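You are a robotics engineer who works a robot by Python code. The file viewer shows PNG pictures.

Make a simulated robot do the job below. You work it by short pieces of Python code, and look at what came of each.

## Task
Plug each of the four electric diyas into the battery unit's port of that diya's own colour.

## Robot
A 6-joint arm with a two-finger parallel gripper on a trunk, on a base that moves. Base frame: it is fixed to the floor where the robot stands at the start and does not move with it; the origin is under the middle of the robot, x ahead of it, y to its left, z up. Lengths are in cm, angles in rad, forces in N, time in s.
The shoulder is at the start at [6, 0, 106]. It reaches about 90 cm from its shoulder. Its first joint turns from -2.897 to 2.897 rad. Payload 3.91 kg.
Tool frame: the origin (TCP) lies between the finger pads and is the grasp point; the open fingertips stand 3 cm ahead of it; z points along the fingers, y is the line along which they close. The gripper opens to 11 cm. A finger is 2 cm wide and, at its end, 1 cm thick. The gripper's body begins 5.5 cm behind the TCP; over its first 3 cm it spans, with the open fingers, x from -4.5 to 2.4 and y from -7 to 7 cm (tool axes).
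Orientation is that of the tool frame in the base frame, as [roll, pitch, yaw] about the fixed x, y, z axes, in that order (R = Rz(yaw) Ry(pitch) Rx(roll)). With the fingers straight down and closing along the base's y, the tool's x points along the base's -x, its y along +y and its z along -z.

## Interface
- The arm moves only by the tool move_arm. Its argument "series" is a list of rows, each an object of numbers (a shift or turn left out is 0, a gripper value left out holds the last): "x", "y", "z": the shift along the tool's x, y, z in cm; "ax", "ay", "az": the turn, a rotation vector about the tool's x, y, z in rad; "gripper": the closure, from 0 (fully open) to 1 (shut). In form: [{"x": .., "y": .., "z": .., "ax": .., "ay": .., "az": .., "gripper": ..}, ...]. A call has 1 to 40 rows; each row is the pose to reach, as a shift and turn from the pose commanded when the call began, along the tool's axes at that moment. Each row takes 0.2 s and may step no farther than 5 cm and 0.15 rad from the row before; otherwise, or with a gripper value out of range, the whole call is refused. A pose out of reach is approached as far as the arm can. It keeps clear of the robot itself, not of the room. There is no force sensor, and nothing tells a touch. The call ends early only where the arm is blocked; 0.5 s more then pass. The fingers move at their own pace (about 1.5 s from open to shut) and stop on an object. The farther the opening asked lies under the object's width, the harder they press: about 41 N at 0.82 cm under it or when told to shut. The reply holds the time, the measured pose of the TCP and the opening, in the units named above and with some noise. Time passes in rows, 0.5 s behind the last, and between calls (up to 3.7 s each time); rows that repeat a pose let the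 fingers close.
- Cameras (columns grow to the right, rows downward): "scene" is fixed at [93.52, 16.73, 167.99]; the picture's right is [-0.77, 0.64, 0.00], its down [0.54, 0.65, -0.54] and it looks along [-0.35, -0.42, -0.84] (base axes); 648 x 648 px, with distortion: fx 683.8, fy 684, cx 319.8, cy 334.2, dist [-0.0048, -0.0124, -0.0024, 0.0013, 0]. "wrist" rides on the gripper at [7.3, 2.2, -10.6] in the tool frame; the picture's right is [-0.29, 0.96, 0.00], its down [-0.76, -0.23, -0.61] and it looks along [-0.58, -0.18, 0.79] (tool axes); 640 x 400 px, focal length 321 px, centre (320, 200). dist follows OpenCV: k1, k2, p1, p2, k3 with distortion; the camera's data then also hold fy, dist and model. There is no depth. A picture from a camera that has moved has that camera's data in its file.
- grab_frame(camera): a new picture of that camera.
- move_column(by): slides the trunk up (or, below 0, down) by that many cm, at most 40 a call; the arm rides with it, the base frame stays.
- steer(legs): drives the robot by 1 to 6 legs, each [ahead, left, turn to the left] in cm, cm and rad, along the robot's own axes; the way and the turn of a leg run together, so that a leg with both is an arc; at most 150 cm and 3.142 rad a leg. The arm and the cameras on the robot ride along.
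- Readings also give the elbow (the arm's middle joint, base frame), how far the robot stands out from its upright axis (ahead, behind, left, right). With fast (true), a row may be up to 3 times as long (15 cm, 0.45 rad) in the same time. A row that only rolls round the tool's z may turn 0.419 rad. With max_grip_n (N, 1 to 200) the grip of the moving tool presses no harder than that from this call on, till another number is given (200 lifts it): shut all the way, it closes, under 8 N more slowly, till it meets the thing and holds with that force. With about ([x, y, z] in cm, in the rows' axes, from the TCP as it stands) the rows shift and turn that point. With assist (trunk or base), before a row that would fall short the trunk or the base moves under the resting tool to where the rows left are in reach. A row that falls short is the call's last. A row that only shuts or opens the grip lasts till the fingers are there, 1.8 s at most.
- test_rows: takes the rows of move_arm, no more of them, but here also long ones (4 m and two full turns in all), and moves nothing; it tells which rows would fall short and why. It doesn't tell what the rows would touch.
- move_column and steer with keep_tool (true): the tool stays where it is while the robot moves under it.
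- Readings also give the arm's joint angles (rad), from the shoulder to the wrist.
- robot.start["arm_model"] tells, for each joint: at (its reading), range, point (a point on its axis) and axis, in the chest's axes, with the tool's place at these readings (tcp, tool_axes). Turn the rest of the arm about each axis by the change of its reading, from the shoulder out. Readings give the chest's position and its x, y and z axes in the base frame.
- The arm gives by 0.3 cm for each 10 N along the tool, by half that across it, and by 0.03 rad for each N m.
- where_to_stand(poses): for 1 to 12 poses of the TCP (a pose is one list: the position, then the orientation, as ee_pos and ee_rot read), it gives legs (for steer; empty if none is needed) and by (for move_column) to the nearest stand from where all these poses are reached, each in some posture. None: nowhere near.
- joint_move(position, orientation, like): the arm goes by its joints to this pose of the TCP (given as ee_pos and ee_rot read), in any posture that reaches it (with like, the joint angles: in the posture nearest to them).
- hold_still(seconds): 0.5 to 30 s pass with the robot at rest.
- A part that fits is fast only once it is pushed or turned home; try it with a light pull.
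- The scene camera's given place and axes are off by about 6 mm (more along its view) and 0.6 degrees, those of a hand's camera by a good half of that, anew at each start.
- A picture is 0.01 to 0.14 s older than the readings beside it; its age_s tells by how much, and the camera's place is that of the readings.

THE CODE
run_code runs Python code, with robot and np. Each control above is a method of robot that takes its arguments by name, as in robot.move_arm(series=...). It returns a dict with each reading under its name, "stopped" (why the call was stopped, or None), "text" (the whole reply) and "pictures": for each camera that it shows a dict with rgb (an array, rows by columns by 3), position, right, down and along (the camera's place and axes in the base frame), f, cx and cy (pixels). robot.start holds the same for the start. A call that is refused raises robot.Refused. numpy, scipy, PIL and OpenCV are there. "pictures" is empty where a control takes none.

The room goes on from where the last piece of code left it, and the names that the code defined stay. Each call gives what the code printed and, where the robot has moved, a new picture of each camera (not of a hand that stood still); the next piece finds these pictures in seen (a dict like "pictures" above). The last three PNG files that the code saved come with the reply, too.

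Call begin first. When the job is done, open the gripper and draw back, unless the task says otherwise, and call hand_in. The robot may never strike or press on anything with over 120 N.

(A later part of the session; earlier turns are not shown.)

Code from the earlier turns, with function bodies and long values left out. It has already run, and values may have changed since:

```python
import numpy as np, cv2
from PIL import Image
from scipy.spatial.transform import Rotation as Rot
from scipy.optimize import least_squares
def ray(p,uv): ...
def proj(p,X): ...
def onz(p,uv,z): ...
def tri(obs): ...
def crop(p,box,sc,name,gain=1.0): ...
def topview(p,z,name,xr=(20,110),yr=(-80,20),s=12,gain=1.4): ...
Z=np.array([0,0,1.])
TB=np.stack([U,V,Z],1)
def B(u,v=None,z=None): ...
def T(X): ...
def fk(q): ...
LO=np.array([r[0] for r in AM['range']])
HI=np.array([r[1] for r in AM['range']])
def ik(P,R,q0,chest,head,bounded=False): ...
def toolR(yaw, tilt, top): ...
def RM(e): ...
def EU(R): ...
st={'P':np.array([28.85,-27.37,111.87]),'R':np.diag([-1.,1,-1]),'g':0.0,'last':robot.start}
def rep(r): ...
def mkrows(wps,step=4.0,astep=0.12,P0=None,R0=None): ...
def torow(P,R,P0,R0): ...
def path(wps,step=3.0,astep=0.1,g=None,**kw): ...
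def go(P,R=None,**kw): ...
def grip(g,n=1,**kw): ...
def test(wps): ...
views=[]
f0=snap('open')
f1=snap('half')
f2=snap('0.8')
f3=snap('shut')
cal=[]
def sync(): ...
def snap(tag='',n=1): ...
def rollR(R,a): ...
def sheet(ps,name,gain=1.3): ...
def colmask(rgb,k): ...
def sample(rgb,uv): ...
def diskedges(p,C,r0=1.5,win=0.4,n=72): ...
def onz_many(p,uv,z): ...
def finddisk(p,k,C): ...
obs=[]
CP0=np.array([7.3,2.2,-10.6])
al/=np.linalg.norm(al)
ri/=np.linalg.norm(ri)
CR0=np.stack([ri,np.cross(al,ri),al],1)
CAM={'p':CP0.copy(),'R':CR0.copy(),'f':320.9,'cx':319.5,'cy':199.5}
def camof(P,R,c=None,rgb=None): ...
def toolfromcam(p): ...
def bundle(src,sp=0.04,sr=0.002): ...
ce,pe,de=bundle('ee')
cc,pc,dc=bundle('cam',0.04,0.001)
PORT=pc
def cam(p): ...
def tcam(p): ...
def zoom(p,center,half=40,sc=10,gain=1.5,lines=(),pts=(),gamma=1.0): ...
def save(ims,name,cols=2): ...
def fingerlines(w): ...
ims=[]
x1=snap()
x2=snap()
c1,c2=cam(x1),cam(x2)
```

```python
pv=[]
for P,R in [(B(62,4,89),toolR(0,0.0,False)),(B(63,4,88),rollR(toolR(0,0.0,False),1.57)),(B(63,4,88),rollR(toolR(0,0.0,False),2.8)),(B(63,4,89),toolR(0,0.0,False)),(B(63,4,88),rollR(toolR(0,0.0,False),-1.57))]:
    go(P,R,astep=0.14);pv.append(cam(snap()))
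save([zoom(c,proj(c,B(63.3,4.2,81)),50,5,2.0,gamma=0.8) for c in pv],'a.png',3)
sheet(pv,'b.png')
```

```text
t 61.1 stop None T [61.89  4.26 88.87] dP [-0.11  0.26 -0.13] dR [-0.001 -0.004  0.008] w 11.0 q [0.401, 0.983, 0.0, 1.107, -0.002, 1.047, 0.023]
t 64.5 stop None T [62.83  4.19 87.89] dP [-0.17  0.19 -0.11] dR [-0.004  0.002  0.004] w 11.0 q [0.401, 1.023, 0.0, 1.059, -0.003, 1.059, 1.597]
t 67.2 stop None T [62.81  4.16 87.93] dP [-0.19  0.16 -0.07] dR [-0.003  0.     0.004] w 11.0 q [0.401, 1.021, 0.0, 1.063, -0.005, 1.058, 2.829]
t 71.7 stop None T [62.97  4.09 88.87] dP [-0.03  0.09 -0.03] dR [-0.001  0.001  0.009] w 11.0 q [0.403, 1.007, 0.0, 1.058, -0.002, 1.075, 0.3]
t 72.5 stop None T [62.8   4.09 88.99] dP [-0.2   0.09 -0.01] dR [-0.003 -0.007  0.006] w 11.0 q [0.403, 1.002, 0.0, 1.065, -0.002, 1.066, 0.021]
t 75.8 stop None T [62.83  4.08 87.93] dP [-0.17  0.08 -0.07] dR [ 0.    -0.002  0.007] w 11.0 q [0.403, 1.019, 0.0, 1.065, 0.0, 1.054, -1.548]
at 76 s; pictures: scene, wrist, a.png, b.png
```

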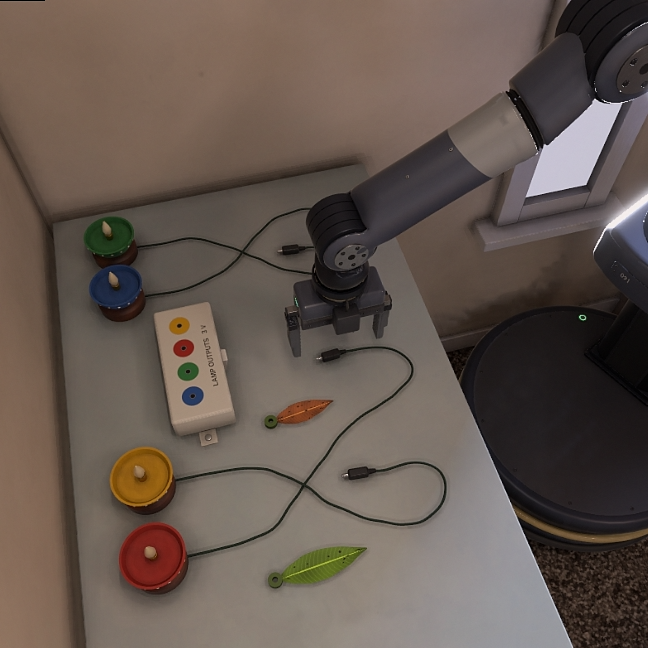

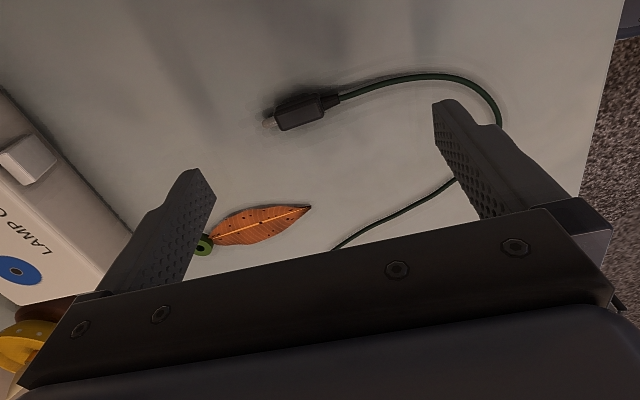

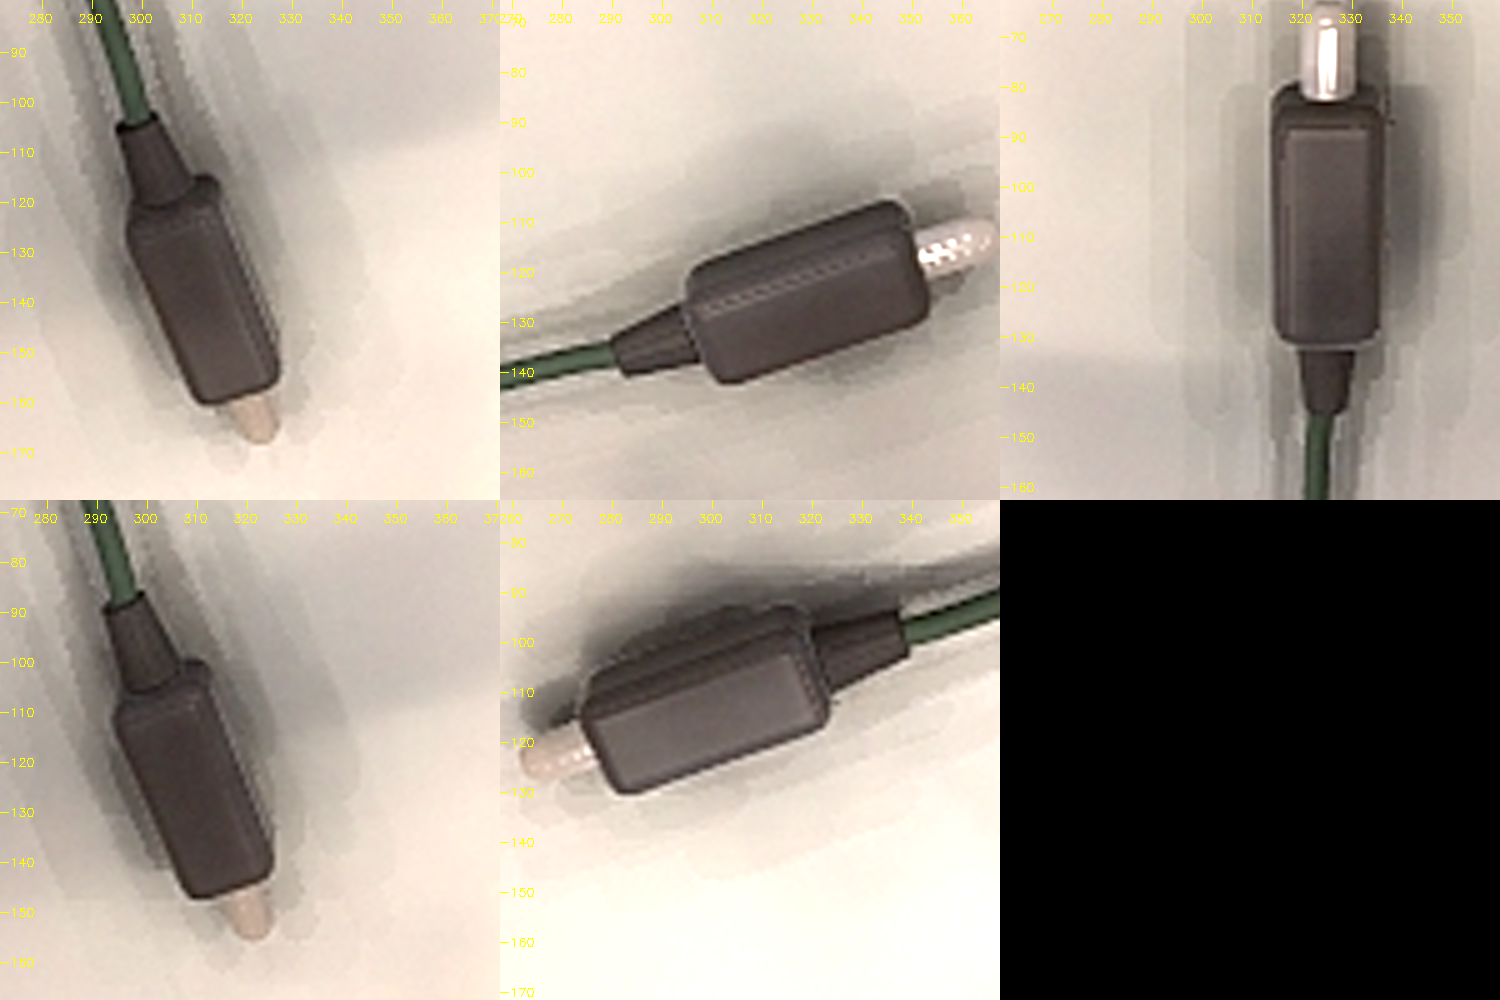

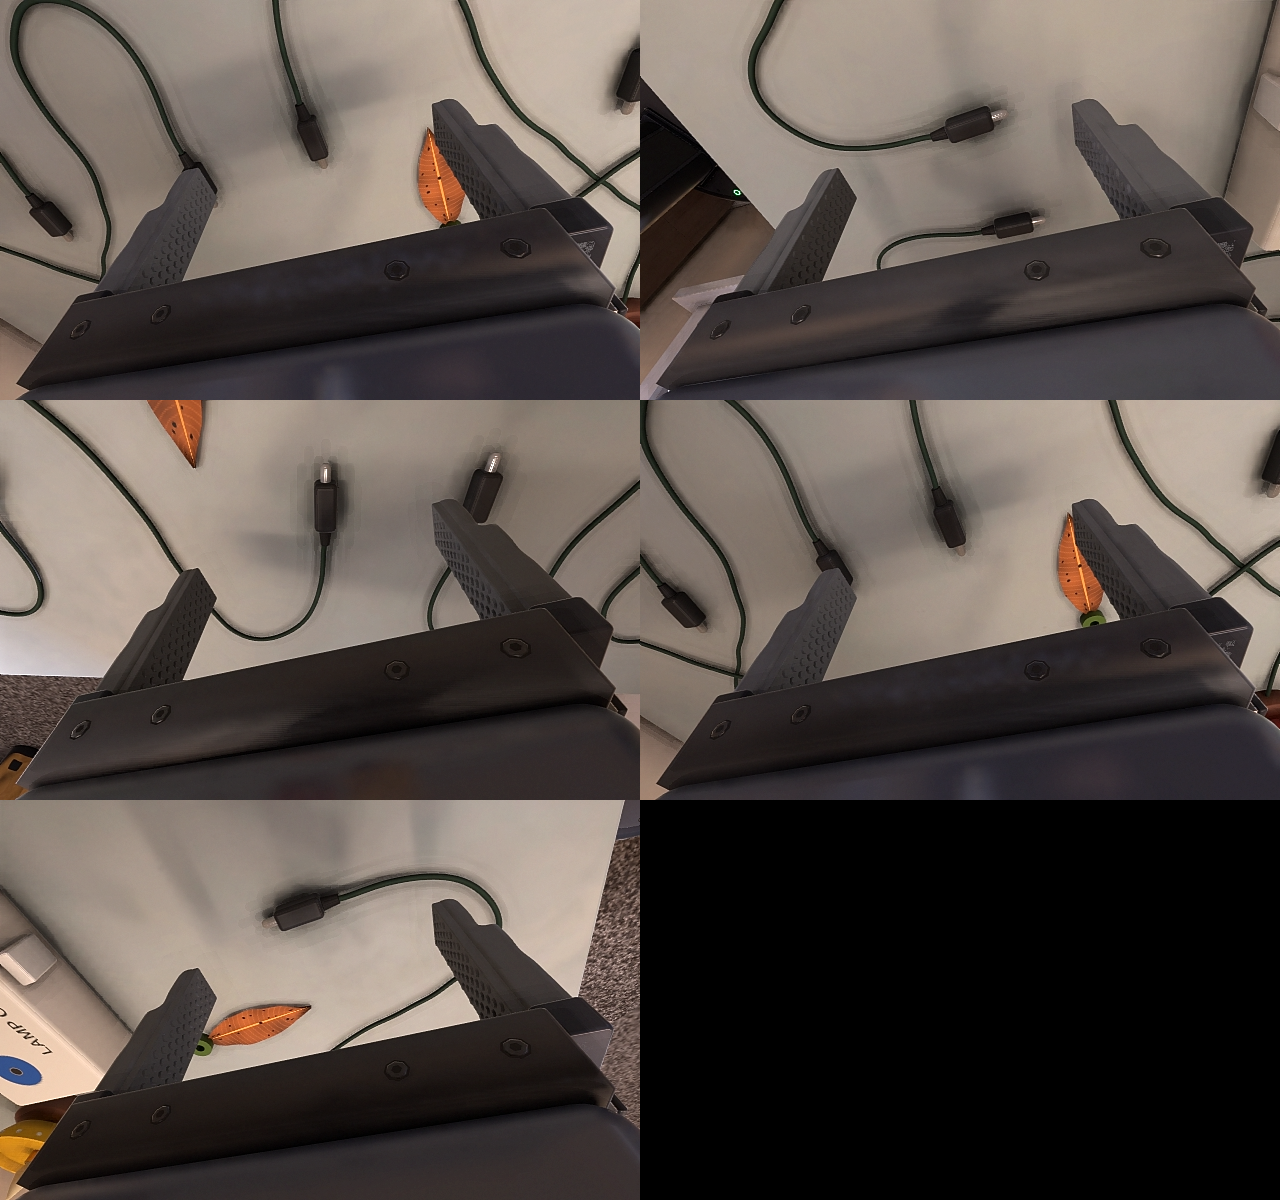

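```python
print('end',T(tri([(pv[0],(299,103.5)),(pv[1],(290.5,137)),(pv[2],(324,145)),(pv[3],(295,87.5)),(pv[4],(338,98))])[0]))
print('tip',T(tri([(pv[0],(324,167.5)),(pv[1],(367,112.5)),(pv[2],(325,63.5)),(pv[3],(322.5,154.5)),(pv[4],(272,124))])[0]))
from scipy.spatial import ConvexHull
DIM=dict(L=2.6,W=1.2,H=1.2,r=0.2,bl=1.0,br=0.275)
# plug frame: origin at the centre of the body's front face, x toward the tip, y across (jaw axis), z up when lying
def boxcenters(D):
    r=D['r'];return np.array([[x,y,z] for x in(-D['L']+r,-r) for y in(-D['W']/2+r,D['W']/2-r) for z in(-D['H']/2+r,D['H']/2-r)])
def support(c,O,R,D,n):
    # outline of the rounded box in the picture: support value along the 2D normals n
    X=O+boxcenters(D)@R.T;Xc=X-c['position'];Cc=np.stack([Xc@c['right'],Xc@c['down'],Xc@c['along']],1)
    s=(Cc[:,:2]/Cc[:,2:])@n.T
    h=s+D['r']*np.sqrt(1+s**2)/Cc[:,2:]
    return h.max(0)*c['f']+n@[c['cx'],c['cy']]
_sph=np.array([[np.cos(a)*np.cos(b),np.sin(a)*np.cos(b),np.sin(b)] for a in np.arange(0,6.28,0.3927) for b in np.linspace(-1.57,1.57,9)])
def outline(c,O,R,D,ds=1.0):
    X=(boxcenters(D)[:,None]+D['r']*_sph[None]).reshape(-1,3)@R.T+O
    uv=proj(c,X);h=uv[ConvexHull(uv).vertices];h=np.vstack([h,h[:1]])
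    seg=np.diff(h,axis=0);l=np.linalg.norm(seg,axis=1);cum=np.r_[0,np.cumsum(l)]
    s=np.arange(0,cum[-1],ds);i=np.searchsorted(cum,s,'right')-1
    t=seg[i]/l[i,None];return h[i]+t*(s-cum[i])[:,None],np.stack([t[:,1],-t[:,0]],1)
def edges(c,pts,n,win=3.0,minc=25,chan=None):
    ts=np.arange(-win,win+.01,0.25);g=sample(c['rgb'],pts[:,None]+n[:,None]*ts[None,:,None]).mean(-1)
    d=g[:,4:]-g[:,:-4];tm=ts[2:-2];j=d.argmax(1);ok=(j>0)&(j<len(tm)-1)&(d.max(1)>minc);j=np.clip(j,1,len(tm)-2);I=np.arange(len(j))
    a,b,cc_=d[I,j-1],d[I,j],d[I,j+1];off=np.clip(0.5*(a-cc_)/(a-2*b+cc_-1e-9),-1,1)
    return pts+n*(tm[j]+0.25*off)[:,None],ok
def plugR(yaw,pitch=0,roll=0): return TB@Rot.from_euler('xyz',[roll,pitch,yaw]).as_matrix()
def drawplug(c,O,R,D=None,half=45,sc=7,gain=2.0,extra=(),center=None):
    D=D or DIM
    ctr=proj(c,O-0.8*R[:,0]) if center is None else center
    a=np.linspace(0,6.283,20)
    L=[([O+R@[x,D['br']*np.cos(t),D['br']*np.sin(t)] for t in a],(255,0,0)) for x in(0,D['bl'])]
    im=zoom(c,ctr,half,sc,gain,L+list(extra),gamma=0.8)
    x0=int(round(ctr[0]))-half;y0=int(round(ctr[1]))-half
    for q in outline(c,O,R,D,1.5)[0]: cv2.circle(im,(int((q[0]-x0)*sc+sc/2),int((q[1]-y0)*sc+sc/2)),1,(0,255,255),-1)
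    return im
x=np.r_[B(64.6,4.2,81.1),0.03,0,2.6,1.2,1.2,0.2]
def up(x): return x[:3],plugR(x[3],x[4]),dict(DIM,L=x[5],W=x[6],H=x[7],r=x[8])
for it,win in enumerate([7,5,4,3,3]):
    O,R,D=up(x);E=[]
    for c in pv:
        q,n=outline(c,O,R,D);e,ok=edges(c,q,n,win,15);E.append((e[ok],n[ok]))
    def f(y):
        O,R,D=up(y[:9]);d=y[9:].reshape(-1,3)
        return np.r_[np.concatenate([support(c,O+d[i],R,D,n)-(e*n).sum(1) for i,(c,(e,n)) in enumerate(zip(pv,E))]),y[9:]/0.04*0.7]
    s=least_squares(f,np.r_[x,np.zeros(15)],loss='soft_l1',f_scale=0.4);x=s.x[:9]
    print(T(x[:3]),x[3:],np.median(abs(s.fun)))
O,R,D=up(x);d=s.x[9:].reshape(-1,3);print(d)
save([drawplug(c,O+d[i],R,D,45,5) for i,c in enumerate(pv)],'a.png',3)
```

```text
end [61.262  3.318 80.874]
tip [65.819  3.613 80.873]
[64.832  4.02  81.09 ] [ 0.087 -0.116  2.552  1.285  1.104  0.149] 0.35264155683350396
[64.991  3.524 80.759] [0.151 0.004 2.592 0.728 1.538 0.364] 0.4169342081569738
[64.964  3.513 80.933] [0.107 0.012 2.694 1.045 1.045 0.324] 0.4280301017780914
[65.011  3.519 80.987] [ 0.087 -0.016  2.737  1.156  0.723  0.237] 0.30306344076186065
[64.991  3.559 81.099] [ 0.1   -0.081  2.739  1.191  0.861  0.252] 0.22590401692923479
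[[ 0.077  0.014 -0.005]
 [ 0.09  -0.009  0.007]
 [-0.022 -0.052  0.01 ]
 [-0.086  0.001 -0.078]
 [-0.006  0.023  0.011]]
at 76 s; pictures: a.png
```

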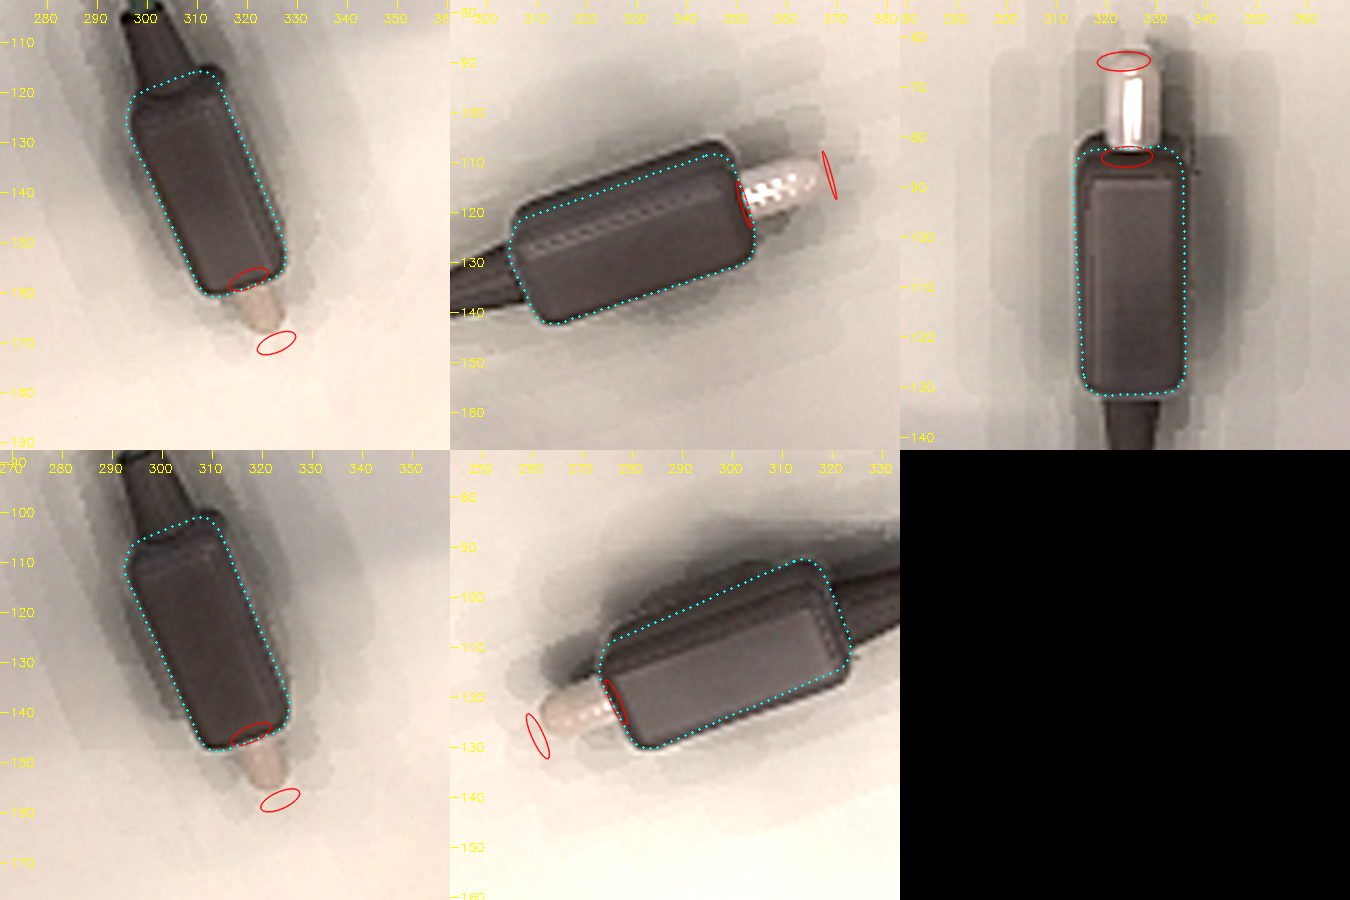

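```python
x=np.r_[B(64.95,3.56,80.88),0.065,0,2.7,1.2,1.2,0.2]
for it,win in enumerate([4,3,3,2.5,2.5]):
    O,R,D=up(x);E=[]
    for c in pv:
        q,n=outline(c,O,R,D);e,ok=edges(c,q,n,win,10);E.append((e[ok],n[ok]))
    s=least_squares(f,np.r_[x,np.zeros(15)],loss='cauchy',f_scale=0.4);x=s.x[:9]
    print(T(x[:3]),x[3:],np.median(abs(s.fun)))
O,R,D=up(x);d=s.x[9:].reshape(-1,3);print(d)
save([drawplug(c,O+d[i],R,D,45,5) for i,c in enumerate(pv)],'a.png',3)
```

```text
[64.997  3.571 80.959] [ 0.067 -0.025  2.713  1.223  1.226  0.28 ] 0.21053767821166502
[64.981  3.567 80.987] [ 0.069 -0.042  2.708  1.213  1.274  0.284] 0.20077217669526704
[64.992  3.568 80.909] [ 0.064 -0.003  2.706  1.202  1.241  0.263] 0.19533194945157106
[65.009  3.577 80.92 ] [0.062 0.    2.71  1.222 1.288 0.288] 0.16300599853681774
[64.993  3.566 80.917] [ 0.064 -0.012  2.718  1.228  1.274  0.289] 0.1617055300320942
[[ 0.047  0.001  0.003]
 [ 0.095 -0.019  0.01 ]
 [ 0.001 -0.111 -0.02 ]
 [-0.102  0.007 -0.008]
 [-0.015  0.01   0.008]]
at 76 s; pictures: a.png
```

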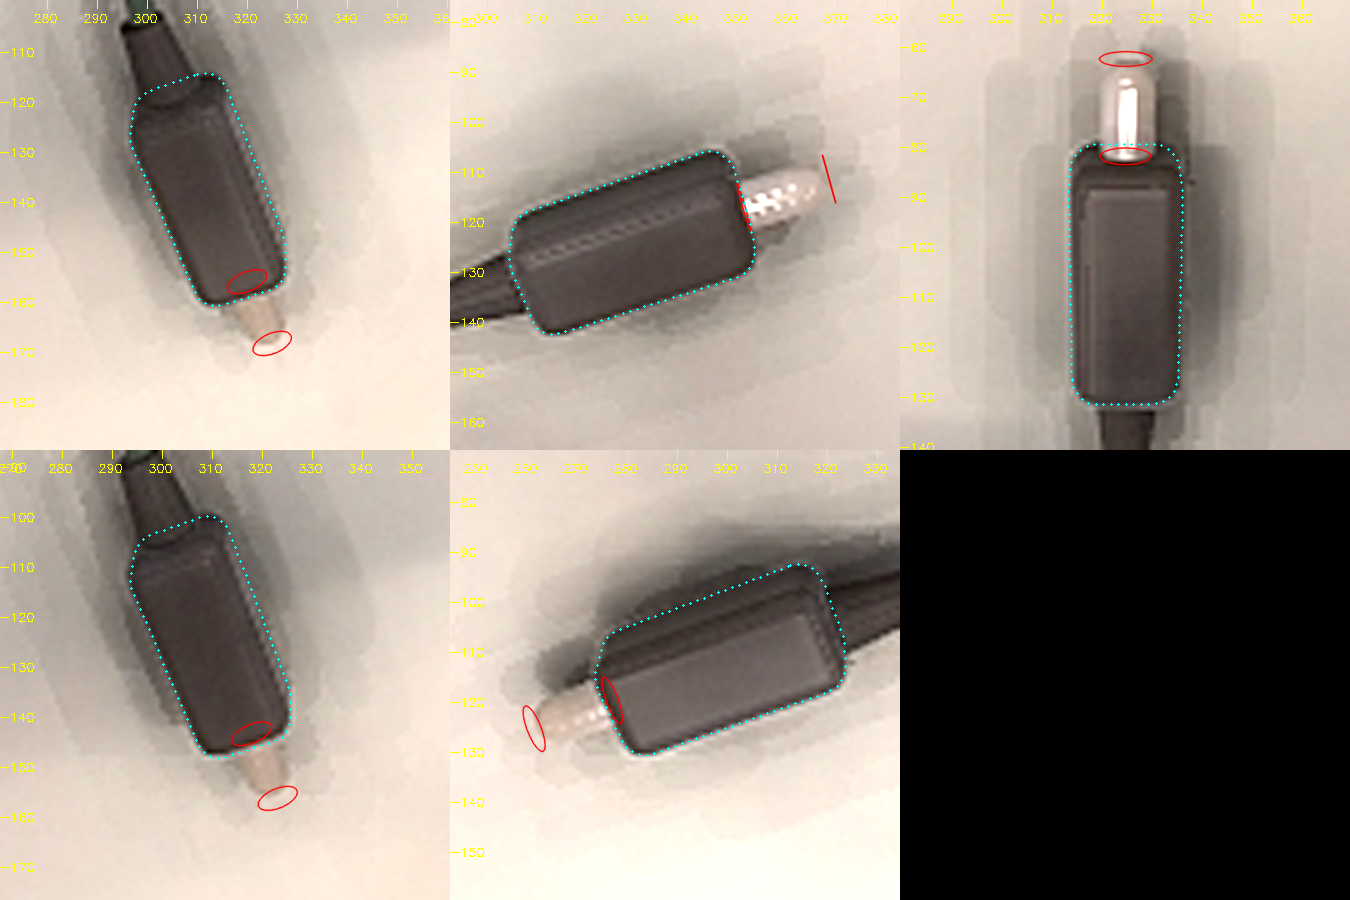

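```python
DIM=dict(L=2.71,W=1.22,H=1.24,r=0.27,bl=0.93,br=0.275);ZP=80.92;ZT=80.31
def fitlying(cs,u,v,yaw,wins=(6,4,3,2.5),freez=False):
    x=np.array([u,v,yaw,ZP])
    for win in wins:
        E=[]
        for c in cs:
            q,n=outline(c,B(x[0],x[1],x[3]),plugR(x[2]),DIM);e,ok=edges(c,q,n,win,10);E.append((e[ok],n[ok]))
        s=least_squares(lambda y:np.r_[np.concatenate([support(c,B(y[0],y[1],y[3]),plugR(y[2]),DIM,n)-(e*n).sum(1) for c,(e,n) in zip(cs,E)]),(y[3]-ZP)*(1 if freez else 300)],x,loss='cauchy',f_scale=0.5);x=s.x
    print('fit',x,'med',np.median(abs(s.fun)).round(2),len(s.fun));return x
print(T(onz(pv[1],(392,219),ZP)),T(onz(pv[1],(343,232),ZP)))
a_,b_=T(onz(pv[1],(392,219),ZP)),T(onz(pv[1],(343,232),ZP))
xG=fitlying([pv[1]],a_[0],a_[1],np.arctan2(*(a_-b_)[1::-1]))
save([drawplug(c,B(xG[0],xG[1],ZP),plugR(xG[2])) for c in pv[1:3]],'a.png')
A=np.radians(50)
def grasp_pose(u,v,yaw,clear=0.12,back=1.65,A=A):
    R=toolR(yaw,A,True);corner=B(u,v,ZT+clear)-back*plugR(yaw)[:,0]
    return corner-R@[-1,0,2.95],R
def chest(): 
    r=st['last'];ax=np.array(r['chest axes']);return np.array(r['chest position']),np.arctan2(ax[0,1],ax[0,0])
P,R=grasp_pose(*xG[:3])
print(T(P))
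for hd in [0,0.4,0.8,1.14]:
  for cz in (106,102,98):
    q,e=ik(P,R,np.array([0.5+hd,1,0,1.7,2.8,0.45,0.1]),np.array([0.08,0.05,cz]),hd);print(hd,cz,q,round(e,3),'elbow z',fk(q)[2][3][2]+cz)
```

```text
[66.21  -4.785 80.92 ] [62.526 -5.055 80.92 ]
fit [66.155 -4.939  0.029 80.92 ] med 0.17 106
[62.89  -5.035 83.092]
0 106 [0.623 1.026 0.    1.634 2.711 0.413 0.255] 0.0 elbow z 127.44299095492688
0 102 [0.622 0.924 0.    1.66  2.622 0.345 0.35 ] 0.0 elbow z 126.36275537030178
0 98 [0.622 0.825 0.    1.673 2.471 0.273 0.509] 0.0 elbow z 124.93515464702084
0.4 106 [1.059 1.046 0.    1.57  2.592 0.383 0.348] 0.0 elbow z 126.84895852710706
0.4 102 [1.059 0.947 0.    1.596 2.478 0.322 0.47 ] 0.0 elbow z 125.71835732003436
0.4 98 [1.059 0.852 0.    1.608 2.289 0.262 0.668] 0.0 elbow z 124.25527185430569
0.8 106 [1.475 1.074 0.    1.486 2.476 0.341 0.458] 0.0 elbow z 125.99916175674834
0.8 102 [1.475 0.979 0.    1.511 2.332 0.29  0.61 ] 0.0 elbow z 124.81370127002702
0.8 98 [1.475 0.888 0.    1.524 2.101 0.242 0.849] 0.0 elbow z 123.31181326962215
1.14 106 [1.812 1.102 0.    1.408 2.384 0.302 0.559] 0.0 elbow z 125.15382033505358
1.14 102 [1.812 1.01  0.    1.433 2.21  0.257 0.74 ] 0.0 elbow z 123.92771995273492
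1.14 98 [1.812 0.922 0.    1.445 1.938 0.221 1.019] 0.0 elbow z 122.3967751403204
at 76 s; pictures: a.png
```

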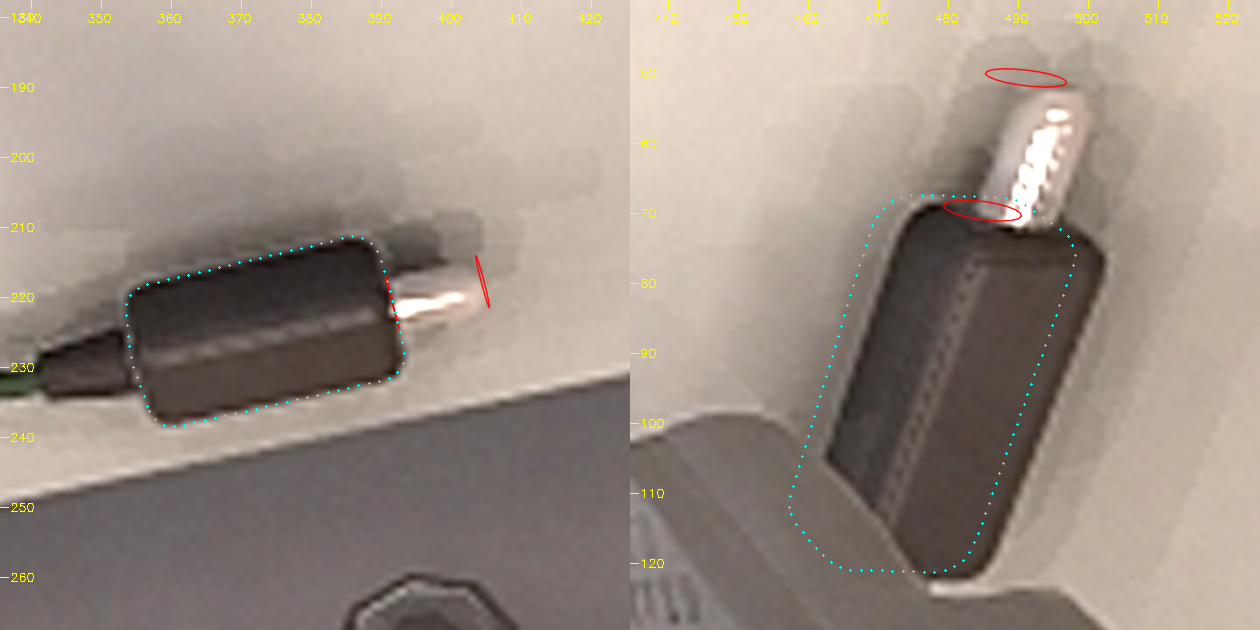

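```python
def fkw(q):
    ch,hd=chest();Rc=Rot.from_euler('z',hd).as_matrix();p,r,pts=fk(q);return ch+Rc@p,Rc@r
def ikw(P,R,q0):
    ch,hd=chest();q,e=ik(P,R,np.array(q0,float),ch,hd)
    if e>0.01 or (q<LO-1e-6).any() or (q>HI+1e-6).any(): print('IK trouble',q,e)
    return q
def qnow(): return np.array(st['last']['joint angles'])
def jplan(P,R,like,q0=None,P0=None,R0=None,dq=0.1,hump=0.0):
    P0=st['P'] if P0 is None else P0;R0=st['R'] if R0 is None else R0
    qa=ikw(P0,R0,qnow() if q0 is None else q0);qb=ikw(P,R,like)
    n=max(2,int(np.ceil(abs(qb-qa).max()/dq)));w=[];qs=[];q=qa
    for i in range(1,n+1):
        t=i/n;qi=qa+(qb-qa)*t;Ri=fkw(qi)[1];Pi=P0+(P-P0)*t+Z*hump*np.sin(np.pi*t)
        w.append((Pi,Ri));q=ikw(Pi,Ri,qi);qs.append(q)
    w[-1]=(P,R);qs=np.array(qs)
    print('qa',qa,'qb',qb,'min j6',qs[:,5].min().round(2),'max step',abs(np.diff(qs,axis=0)).max().round(2))
    return w
go(B(63,2,95),toolR(0,0.1,False),astep=0.14,g=0.72)
Pg,Rg=grasp_pose(*xG[:3])
w=jplan(Pg+Z*7,Rg,[0.6,0.9,0,1.6,2.5,0.3,0.5])
for P,R in w[::3]: print(T(P),T(R[:,2]),T(R[:,0]))
```

```text
t 79.7 stop None T [62.98  2.23 94.91] dP [-0.02  0.23 -0.09] dR [-0.006 -0.001  0.002] w 3.07 q [0.436, 0.869, 0.0, 1.121, -0.005, 1.051, -0.007]
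qa [ 0.441  0.869  0.     1.117  0.001  1.056 -0.011] qb [0.622 0.844 0.    1.674 2.515 0.29  0.463] min j6 0.29 max step 0.1
[62.996  1.729 94.811] [ 0.112  0.082 -0.99 ] [-0.992  0.075 -0.106]
[62.983  0.918 94.245] [ 0.176  0.299 -0.938] [-0.945  0.317 -0.076]
[62.97   0.106 93.679] [ 0.277  0.455 -0.846] [-0.833  0.552  0.024]
[62.958 -0.706 93.112] [ 0.406  0.538 -0.739] [-0.65   0.739  0.18 ]
[62.945 -1.517 92.546] [ 0.544  0.541 -0.641] [-0.403  0.839  0.366]
[62.932 -2.329 91.98 ] [ 0.668  0.474 -0.573] [-0.116  0.828  0.549]
[62.919 -3.141 91.414] [ 0.759  0.355 -0.546] [0.176 0.696 0.696]
[62.907 -3.953 90.847] [ 0.8    0.209 -0.563] [0.43  0.455 0.78 ]
[62.894 -4.764 90.281] [ 0.783  0.065 -0.618] [0.607 0.136 0.783]
at 80 s; pictures: scene, wrist
```

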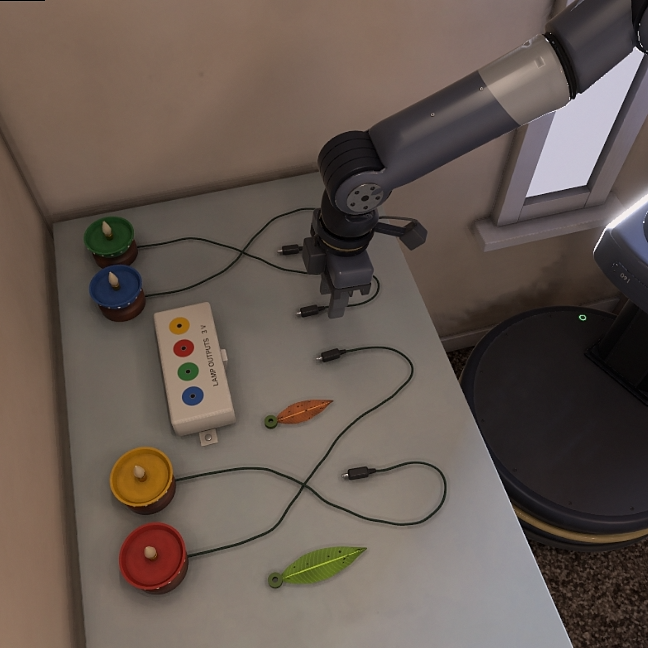

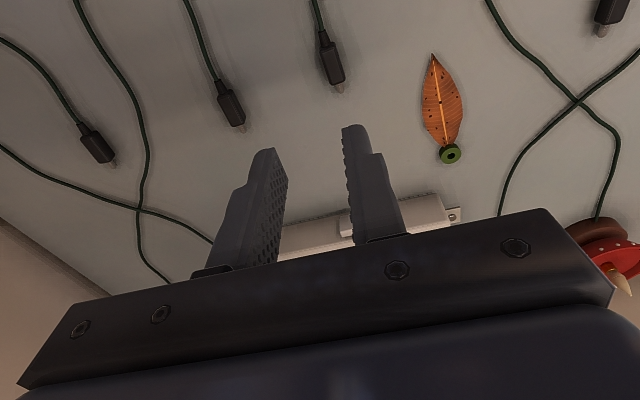

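```python
path(w,astep=0.14)
g1=cam(snap())
xG=fitlying([g1],*xG[:3])
xx=fitlying([g1,pv[1]],*xG[:3],freez=True)
save([drawplug(g1,B(xG[0],xG[1],ZP),plugR(xG[2]))],'a.png',1)
```

```text
t 84.3 stop None T [62.7  -3.6  90.97] dP [-0.21  0.08 -0.07] dR [-0.001 -0.     0.001] w 3.07 q [0.702, 0.873, 0.0, 1.667, 2.084, 0.559, 0.208]
t 85.7 stop None T [62.79 -4.98 89.98] dP [-0.1   0.05 -0.11] dR [-0.002 -0.003  0.004] w 3.07 q [0.621, 0.848, 0.0, 1.677, 2.532, 0.3, 0.443]
fit [65.936 -5.033  0.029 80.92 ] med 0.29 72
fit [65.976 -5.04   0.023 80.818] med 0.24 147
at 86 s; pictures: scene, wrist, a.png
```

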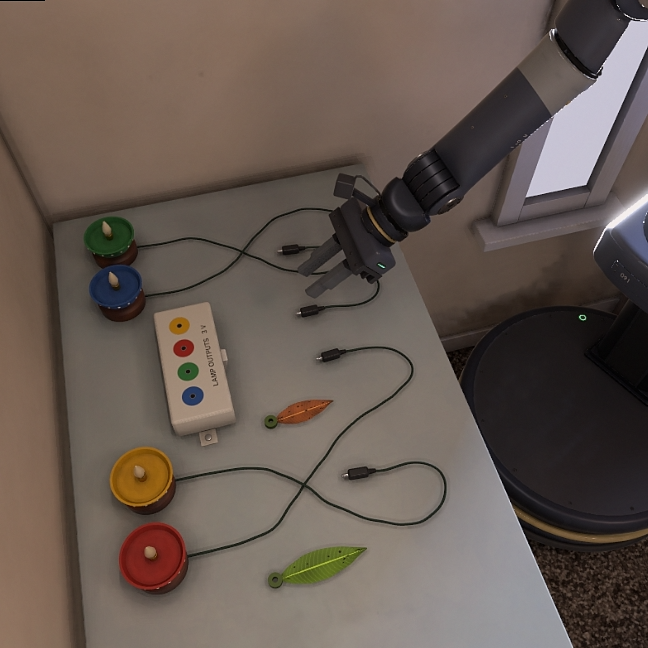

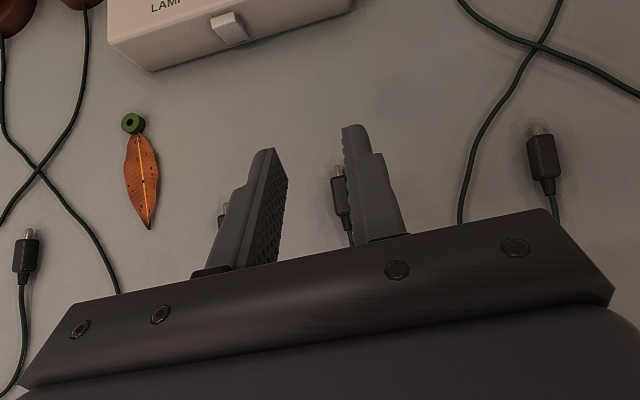

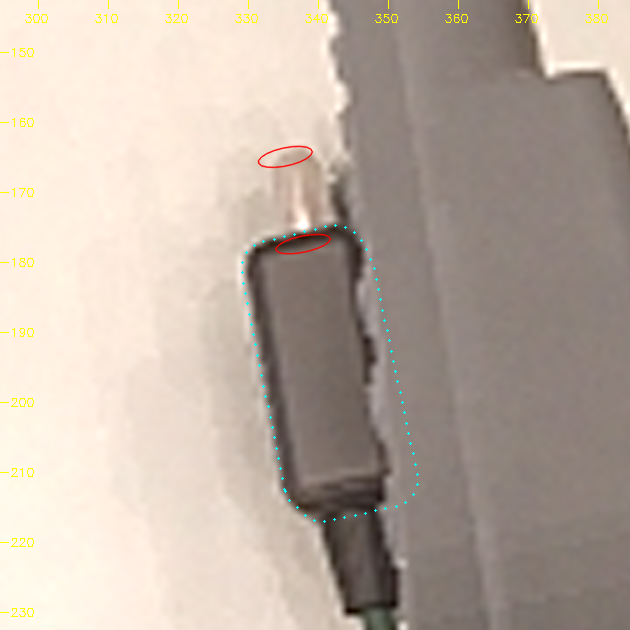

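```python
Pg,Rg=grasp_pose(*xG[:3])
go(Pg+Z*1.5,Rg,step=1.5)
g2=cam(snap())
xG=fitlying([g2],*xG[:3])
xx=fitlying([g2,pv[1]],*xG[:3],freez=True)
print(T(g2['P']),T(views[-1]['P']),T(st['P']))
save([drawplug(g2,B(xG[0],xG[1],ZP),plugR(xG[2]),half=60)],'a.png',1)
```

```text
t 87.5 stop None T [62.62 -5.08 84.53] dP [-0.05  0.04 -0.06] dR [-0.004 -0.003  0.005] w 3.07 q [0.625, 0.986, 0.0, 1.658, 2.69, 0.403, 0.269]
fit [65.787 -5.146  0.027 80.92 ] med 0.61 132
fit [65.871 -5.112  0.027 80.738] med 0.41 199
[62.598 -5.206 84.323] [62.616 -5.074 84.54 ] [62.67  -5.126 84.592]
at 88 s; pictures: scene, wrist, a.png
```

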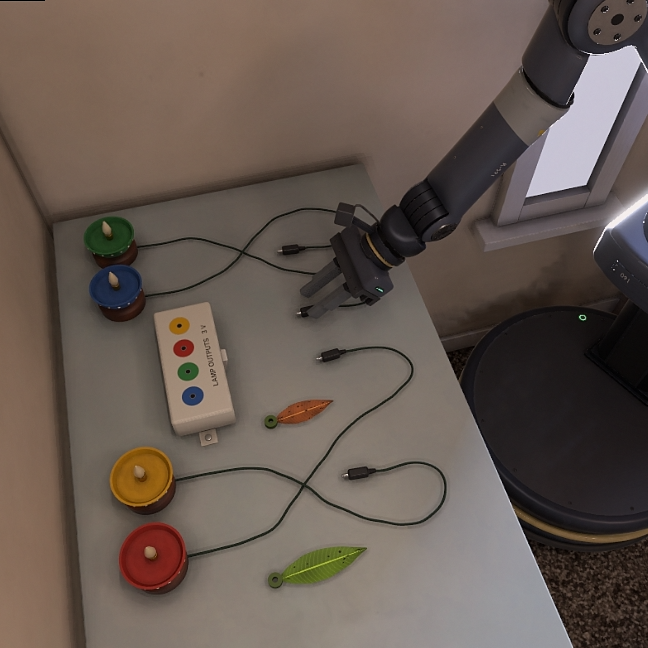

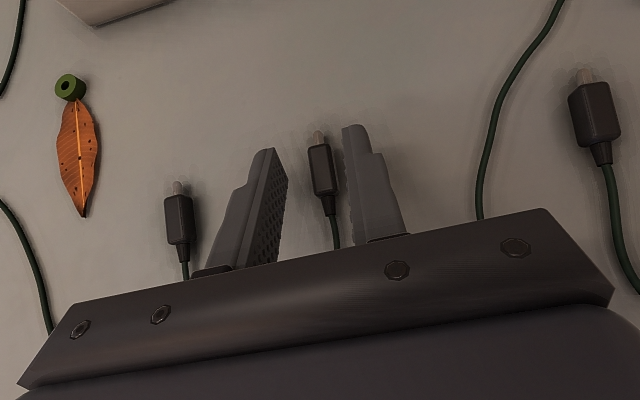

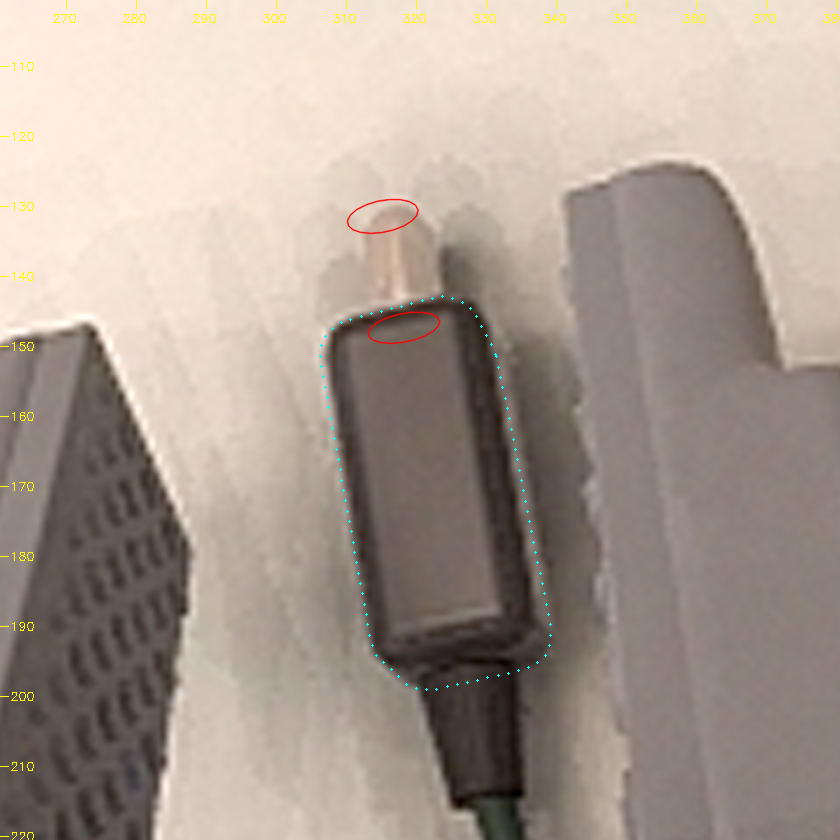

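```python
print(np.mean([p['R'].T@(p['position']-p['P']) for p in views],0),np.std([p['R'].T@(p['position']-p['P']) for p in views],0))
print(np.mean([Rot.from_matrix(p['R'].T@toolfromcam(p)[1]).as_rotvec() for p in views],0),np.std([Rot.from_matrix(p['R'].T@toolfromcam(p)[1]).as_rotvec() for p in views],0))
CP0=np.array([7.25,2.2,-10.55])
_tfc=toolfromcam
def toolfromcam(p):
    P,R=_tfc(p)
    return 0.5*(P+p['P']),Rot.from_matrix(np.stack([R,p['R']])).mean([0.7,0.3]).as_matrix()
cc,pc,dc=bundle('avg',0.035,0.001)
CAM.update(cc);PORT=pc;print(CAM)
# leaf tip in many views
ims=[];LV=[]
for p in views:
    c=cam(p);X=B(65.3,11.5,80.4)
    if (X-c['position'])@c['along']<5: continue
    uv=proj(c,X)
    if 10<uv[0]<630 and 5<uv[1]<250 and np.linalg.norm(X-c['position'])<30:
        LV.append(p);ims.append(zoom(c,uv,20,8,1.8))
save(ims,'a.png',4);print(len(LV))
```

```text
[  7.224   2.201 -10.532] [0.081 0.097 0.066]
[ 0.001  0.    -0.001] [0.001 0.001 0.001]
avg cost 23.228178996234817 dcam [-0.064  0.219  0.016 -0.    -0.001 -0.005] sd [0.045 0.039 0.075 0.001 0.002 0.003 0.036 0.029 0.071] pixrms 0.025200321437007758 d [0.025 0.039 0.027 0.    0.    0.   ]
Y [84.315 -4.886 84.54 ]
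R [84.306 -0.884 84.543]
G [84.299  3.127 84.545]
B [84.296  7.141 84.542]
{'p': array([  7.186,   2.419, -10.534]), 'R': array([[-0.287, -0.761, -0.582],
       [ 0.958, -0.229, -0.174],
       [-0.001, -0.608,  0.794]]), 'f': 320.9, 'cx': 319.5, 'cy': 199.5}
7
at 88 s; pictures: a.png
```

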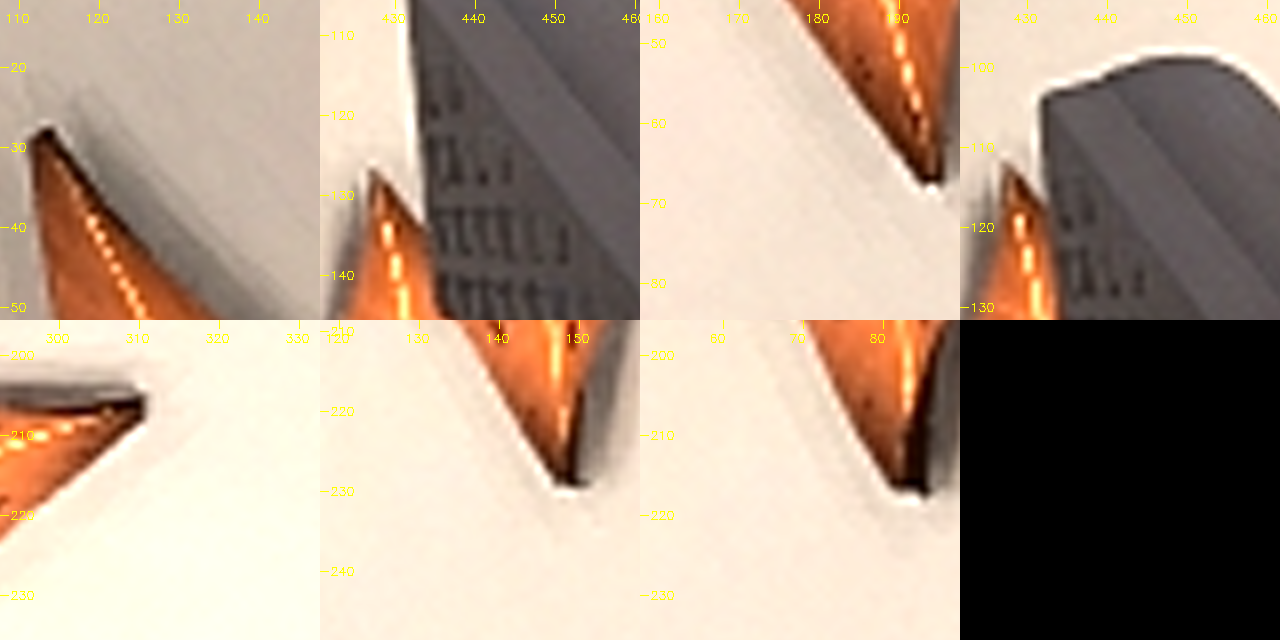

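```python
X,e=tri([(cam(p),uv) for p,uv in zip(LV,[(112.8,28),(427.5,127),(193.5,67.3),(427.6,112.5),(310.7,206.8),(149,229.5),(83.5,217))]);print(T(X),e)
idx=[i for i,p in enumerate(views) if any(p['rgb'] is c['rgb'] for c in pv+[g1,g2])];cs=[cam(views[i]) for i in idx];print(idx)
pairs=[(0,0),(1,0),(2,0),(3,0),(4,0),(6,0),(1,1),(2,1),(6,1),(5,1),(6,2),(5,2)]
a_=T(onz(cs[6],(587,85),ZP));b_=T(onz(cs[6],(604,163),ZP));print(a_,np.arctan2(*(a_-b_)[1::-1]))
x=np.r_[64.99,3.57,0.064,65.93,-5.07,0.025,a_[0],a_[1],np.arctan2(*(a_-b_)[1::-1]),80.85,2.7,1.2,0.25,np.zeros(21)]
def mod(y,i,j): return B(y[3*j],y[3*j+1],y[9])+y[13:].reshape(-1,3)[i],plugR(y[3*j+2]),dict(DIM,L=y[10],W=y[11],H=y[11],r=y[12])
for win in [5,4,3,2.5,2]:
    E=[]
    for i,j in pairs:
        q,n=outline(cs[i],*mod(x,i,j));e,ok=edges(cs[i],q,n,win,10);E.append((e[ok],n[ok]))
    s=least_squares(lambda y:np.r_[np.concatenate([support(cs[i],*mod(y,i,j),n)-(e*n).sum(1) for (i,j),(e,n) in zip(pairs,E)]),np.repeat(y[13:]/0.04*0.2,25)],x,loss='cauchy',f_scale=0.4);x=s.x
    print(x[:13])
print(x[13:].reshape(-1,3))
save([drawplug(cs[i],*mod(x,i,j),45,4) for i,j in pairs],'a.png',4)
```

```text
Traceback (most recent call last):
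  File "code22", line 2
    X,e=tri([(cam(p),uv) for p,uv in zip(LV,[(112.8,28),(427.5,127),(193.5,67.3),(427.6,112.5),(310.7,206.8),(149,229.5),(83.5,217))]);print(T(X),e)
                                                                                                                                   ^
SyntaxError: closing parenthesis ')' does not match opening parenthesis '['
at 88 s; pictures: none, as the robot has not moved
```

```python
uvs=[(112.8,28),(427.5,127),(193.5,67.3),(427.6,112.5),(310.7,206.8),(149,229.5),(83.5,217)]
X,e=tri([(cam(p),uv) for p,uv in zip(LV,uvs)]);print(T(X),e)
idx=[i for i,p in enumerate(views) if any(p['rgb'] is c['rgb'] for c in pv+[g1,g2])];cs=[cam(views[i]) for i in idx];print(idx)
pairs=[(0,0),(1,0),(2,0),(3,0),(4,0),(6,0),(1,1),(2,1),(6,1),(5,1),(6,2),(5,2)]
a_=T(onz(cs[6],(587,85),ZP));b_=T(onz(cs[6],(604,163),ZP));yb=np.arctan2(a_[1]-b_[1],a_[0]-b_[0]);print(a_,yb)
x=np.r_[64.99,3.57,0.064,65.93,-5.07,0.025,a_[0],a_[1],yb,80.85,2.7,1.2,0.25,np.zeros(21)]
def mod(y,i,j): return B(y[3*j],y[3*j+1],y[9])+y[13:].reshape(-1,3)[i],plugR(y[3*j+2]),dict(DIM,L=y[10],W=y[11],H=y[11],r=y[12])
for win in [5,4,3,2.5,2]:
    E=[]
    for i,j in pairs:
        q,n=outline(cs[i],*mod(x,i,j));e,ok=edges(cs[i],q,n,win,10);E.append((e[ok],n[ok]))
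    s=least_squares(lambda y:np.r_[np.concatenate([support(cs[i],*mod(y,i,j),n)-(e*n).sum(1) for (i,j),(e,n) in zip(pairs,E)]),np.repeat(y[13:]/0.04*0.2,25)],x,loss='cauchy',f_scale=0.4);x=s.x
    print(x[:13])
print(x[13:].reshape(-1,3))
save([drawplug(cs[i],*mod(x,i,j),45,4) for i,j in pairs],'a.png',4)
```

```text
[65.143 10.701 80.259] [0.038, 0.054, 0.05, 0.038, 0.086, 0.063, 0.063]
[21, 22, 23, 24, 25, 26, 27]
[ 65.86  -17.954  80.92 ] -0.12803447688890776
[ 64.953   3.611   0.075  65.998  -5.041   0.023  65.882 -17.979  -0.107
  80.77    2.715   1.206   0.224]
[ 64.954   3.599   0.066  65.998  -5.04    0.023  65.884 -17.997  -0.121
  80.767   2.714   1.213   0.221]
[ 64.959   3.596   0.064  66.001  -5.05    0.023  65.889 -18.004  -0.13
  80.768   2.726   1.229   0.241]
[ 64.961   3.594   0.063  66.003  -5.052   0.023  65.89  -18.006  -0.133
  80.767   2.734   1.24    0.255]
[ 64.962   3.588   0.057  66.002  -5.068   0.016  65.893 -17.99   -0.118
  80.762   2.737   1.232   0.252]
[[ 0.051  0.01   0.013]
 [ 0.025 -0.014 -0.013]
 [ 0.025 -0.037  0.063]
 [-0.049 -0.023 -0.003]
 [ 0.03  -0.011  0.007]
 [-0.042  0.054 -0.043]
 [-0.076  0.034 -0.009]]
at 88 s; pictures: a.png
```

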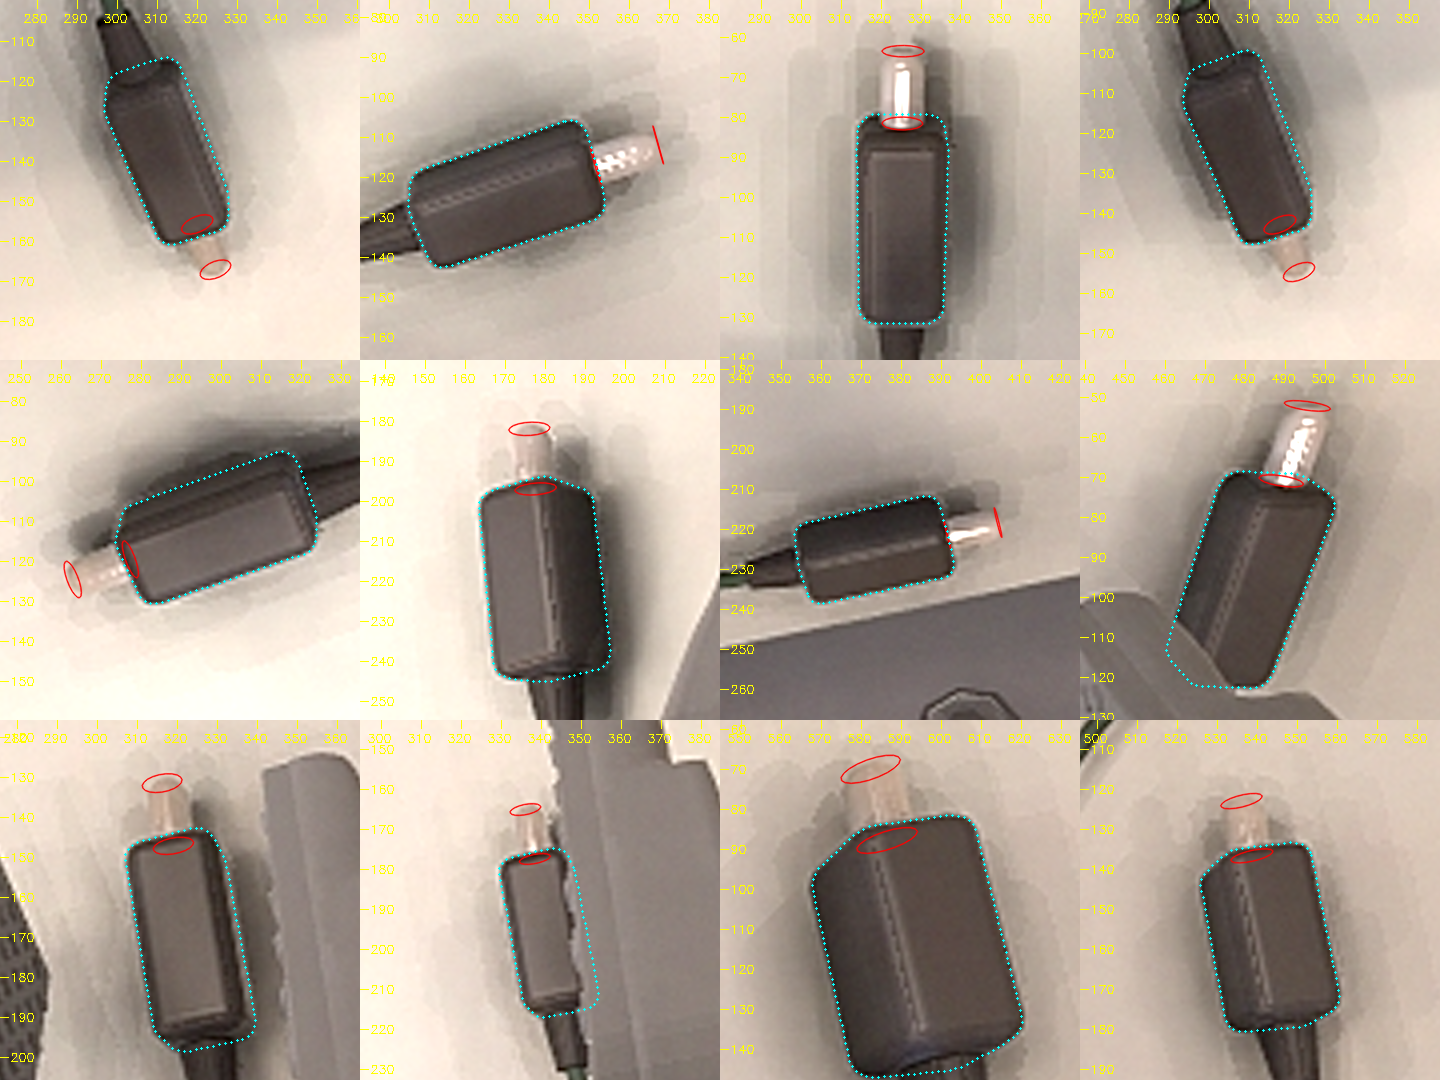

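```python
DIM=dict(L=2.73,W=1.22,H=1.22,r=0.24,bl=0.93,br=0.275);ZP=80.77;ZT=80.16
xG=np.array([65.99,-5.06,0.02]);xB=np.array([65.89,-18.0,-0.125]);xR=np.array([64.96,3.59,0.062])
def servo(P,R,n=2,tol=0.06,step=1.0):
    # command so that the measured pose lands on P,R
    for i in range(n):
        r=st['last'];Pm=np.array(r['ee_pos']);Rm=RM(r['ee_rot'])
        if i and np.linalg.norm(P-Pm)<tol: break
        dR=Rot.from_matrix(R@Rm.T)
        Rn=(dR.as_matrix()@st['R']) if np.linalg.norm(dR.as_rotvec())>0.006 else st['R']
        go(st['P']+P-Pm,Rn,step=step)
Pg,Rg=grasp_pose(*xG,clear=0.15)
servo(Pg+Z*0.4,Rg,1,step=0.5);servo(Pg,Rg,1,step=0.2)
g3=cam(snap());print(T(Pg),T(g3['P']))
x=fitlying([g3],*xG)
def inhand(c,x):
    O=B(x[0],x[1],x[3]);R=plugR(x[2]);return c['R'].T@(O-c['P']),c['R'].T@R
print(inhand(g3,x))
save([drawplug(g3,B(x[0],x[1],ZP),plugR(x[2]),half=60)],'a.png',1)
```

```text
t 88.9 stop None T [62.73 -5.18 83.44] dP [-0.05  0.    0.02] dR [-0.007 -0.004  0.003] w 3.07 q [0.618, 1.014, 0.0, 1.646, 2.747, 0.412, 0.23]
t 89.8 stop None T [62.69 -5.13 82.9 ] dP [-0.09 -0.   -0.06] dR [-0.006 -0.003  0.005] w 3.07 q [0.616, 1.028, 0.0, 1.641, 2.756, 0.419, 0.22]
[62.724 -5.125 82.972] [62.773 -5.136 82.909]
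fit [65.92  -5.061  0.02  80.77 ] med 0.55 142
(array([ 0.376, -0.021,  3.787]), array([[ 0.641,  0.001,  0.767],
       [-0.001, -1.   ,  0.003],
       [ 0.767, -0.003, -0.641]]))
at 90 s; pictures: scene, wrist, a.png
```

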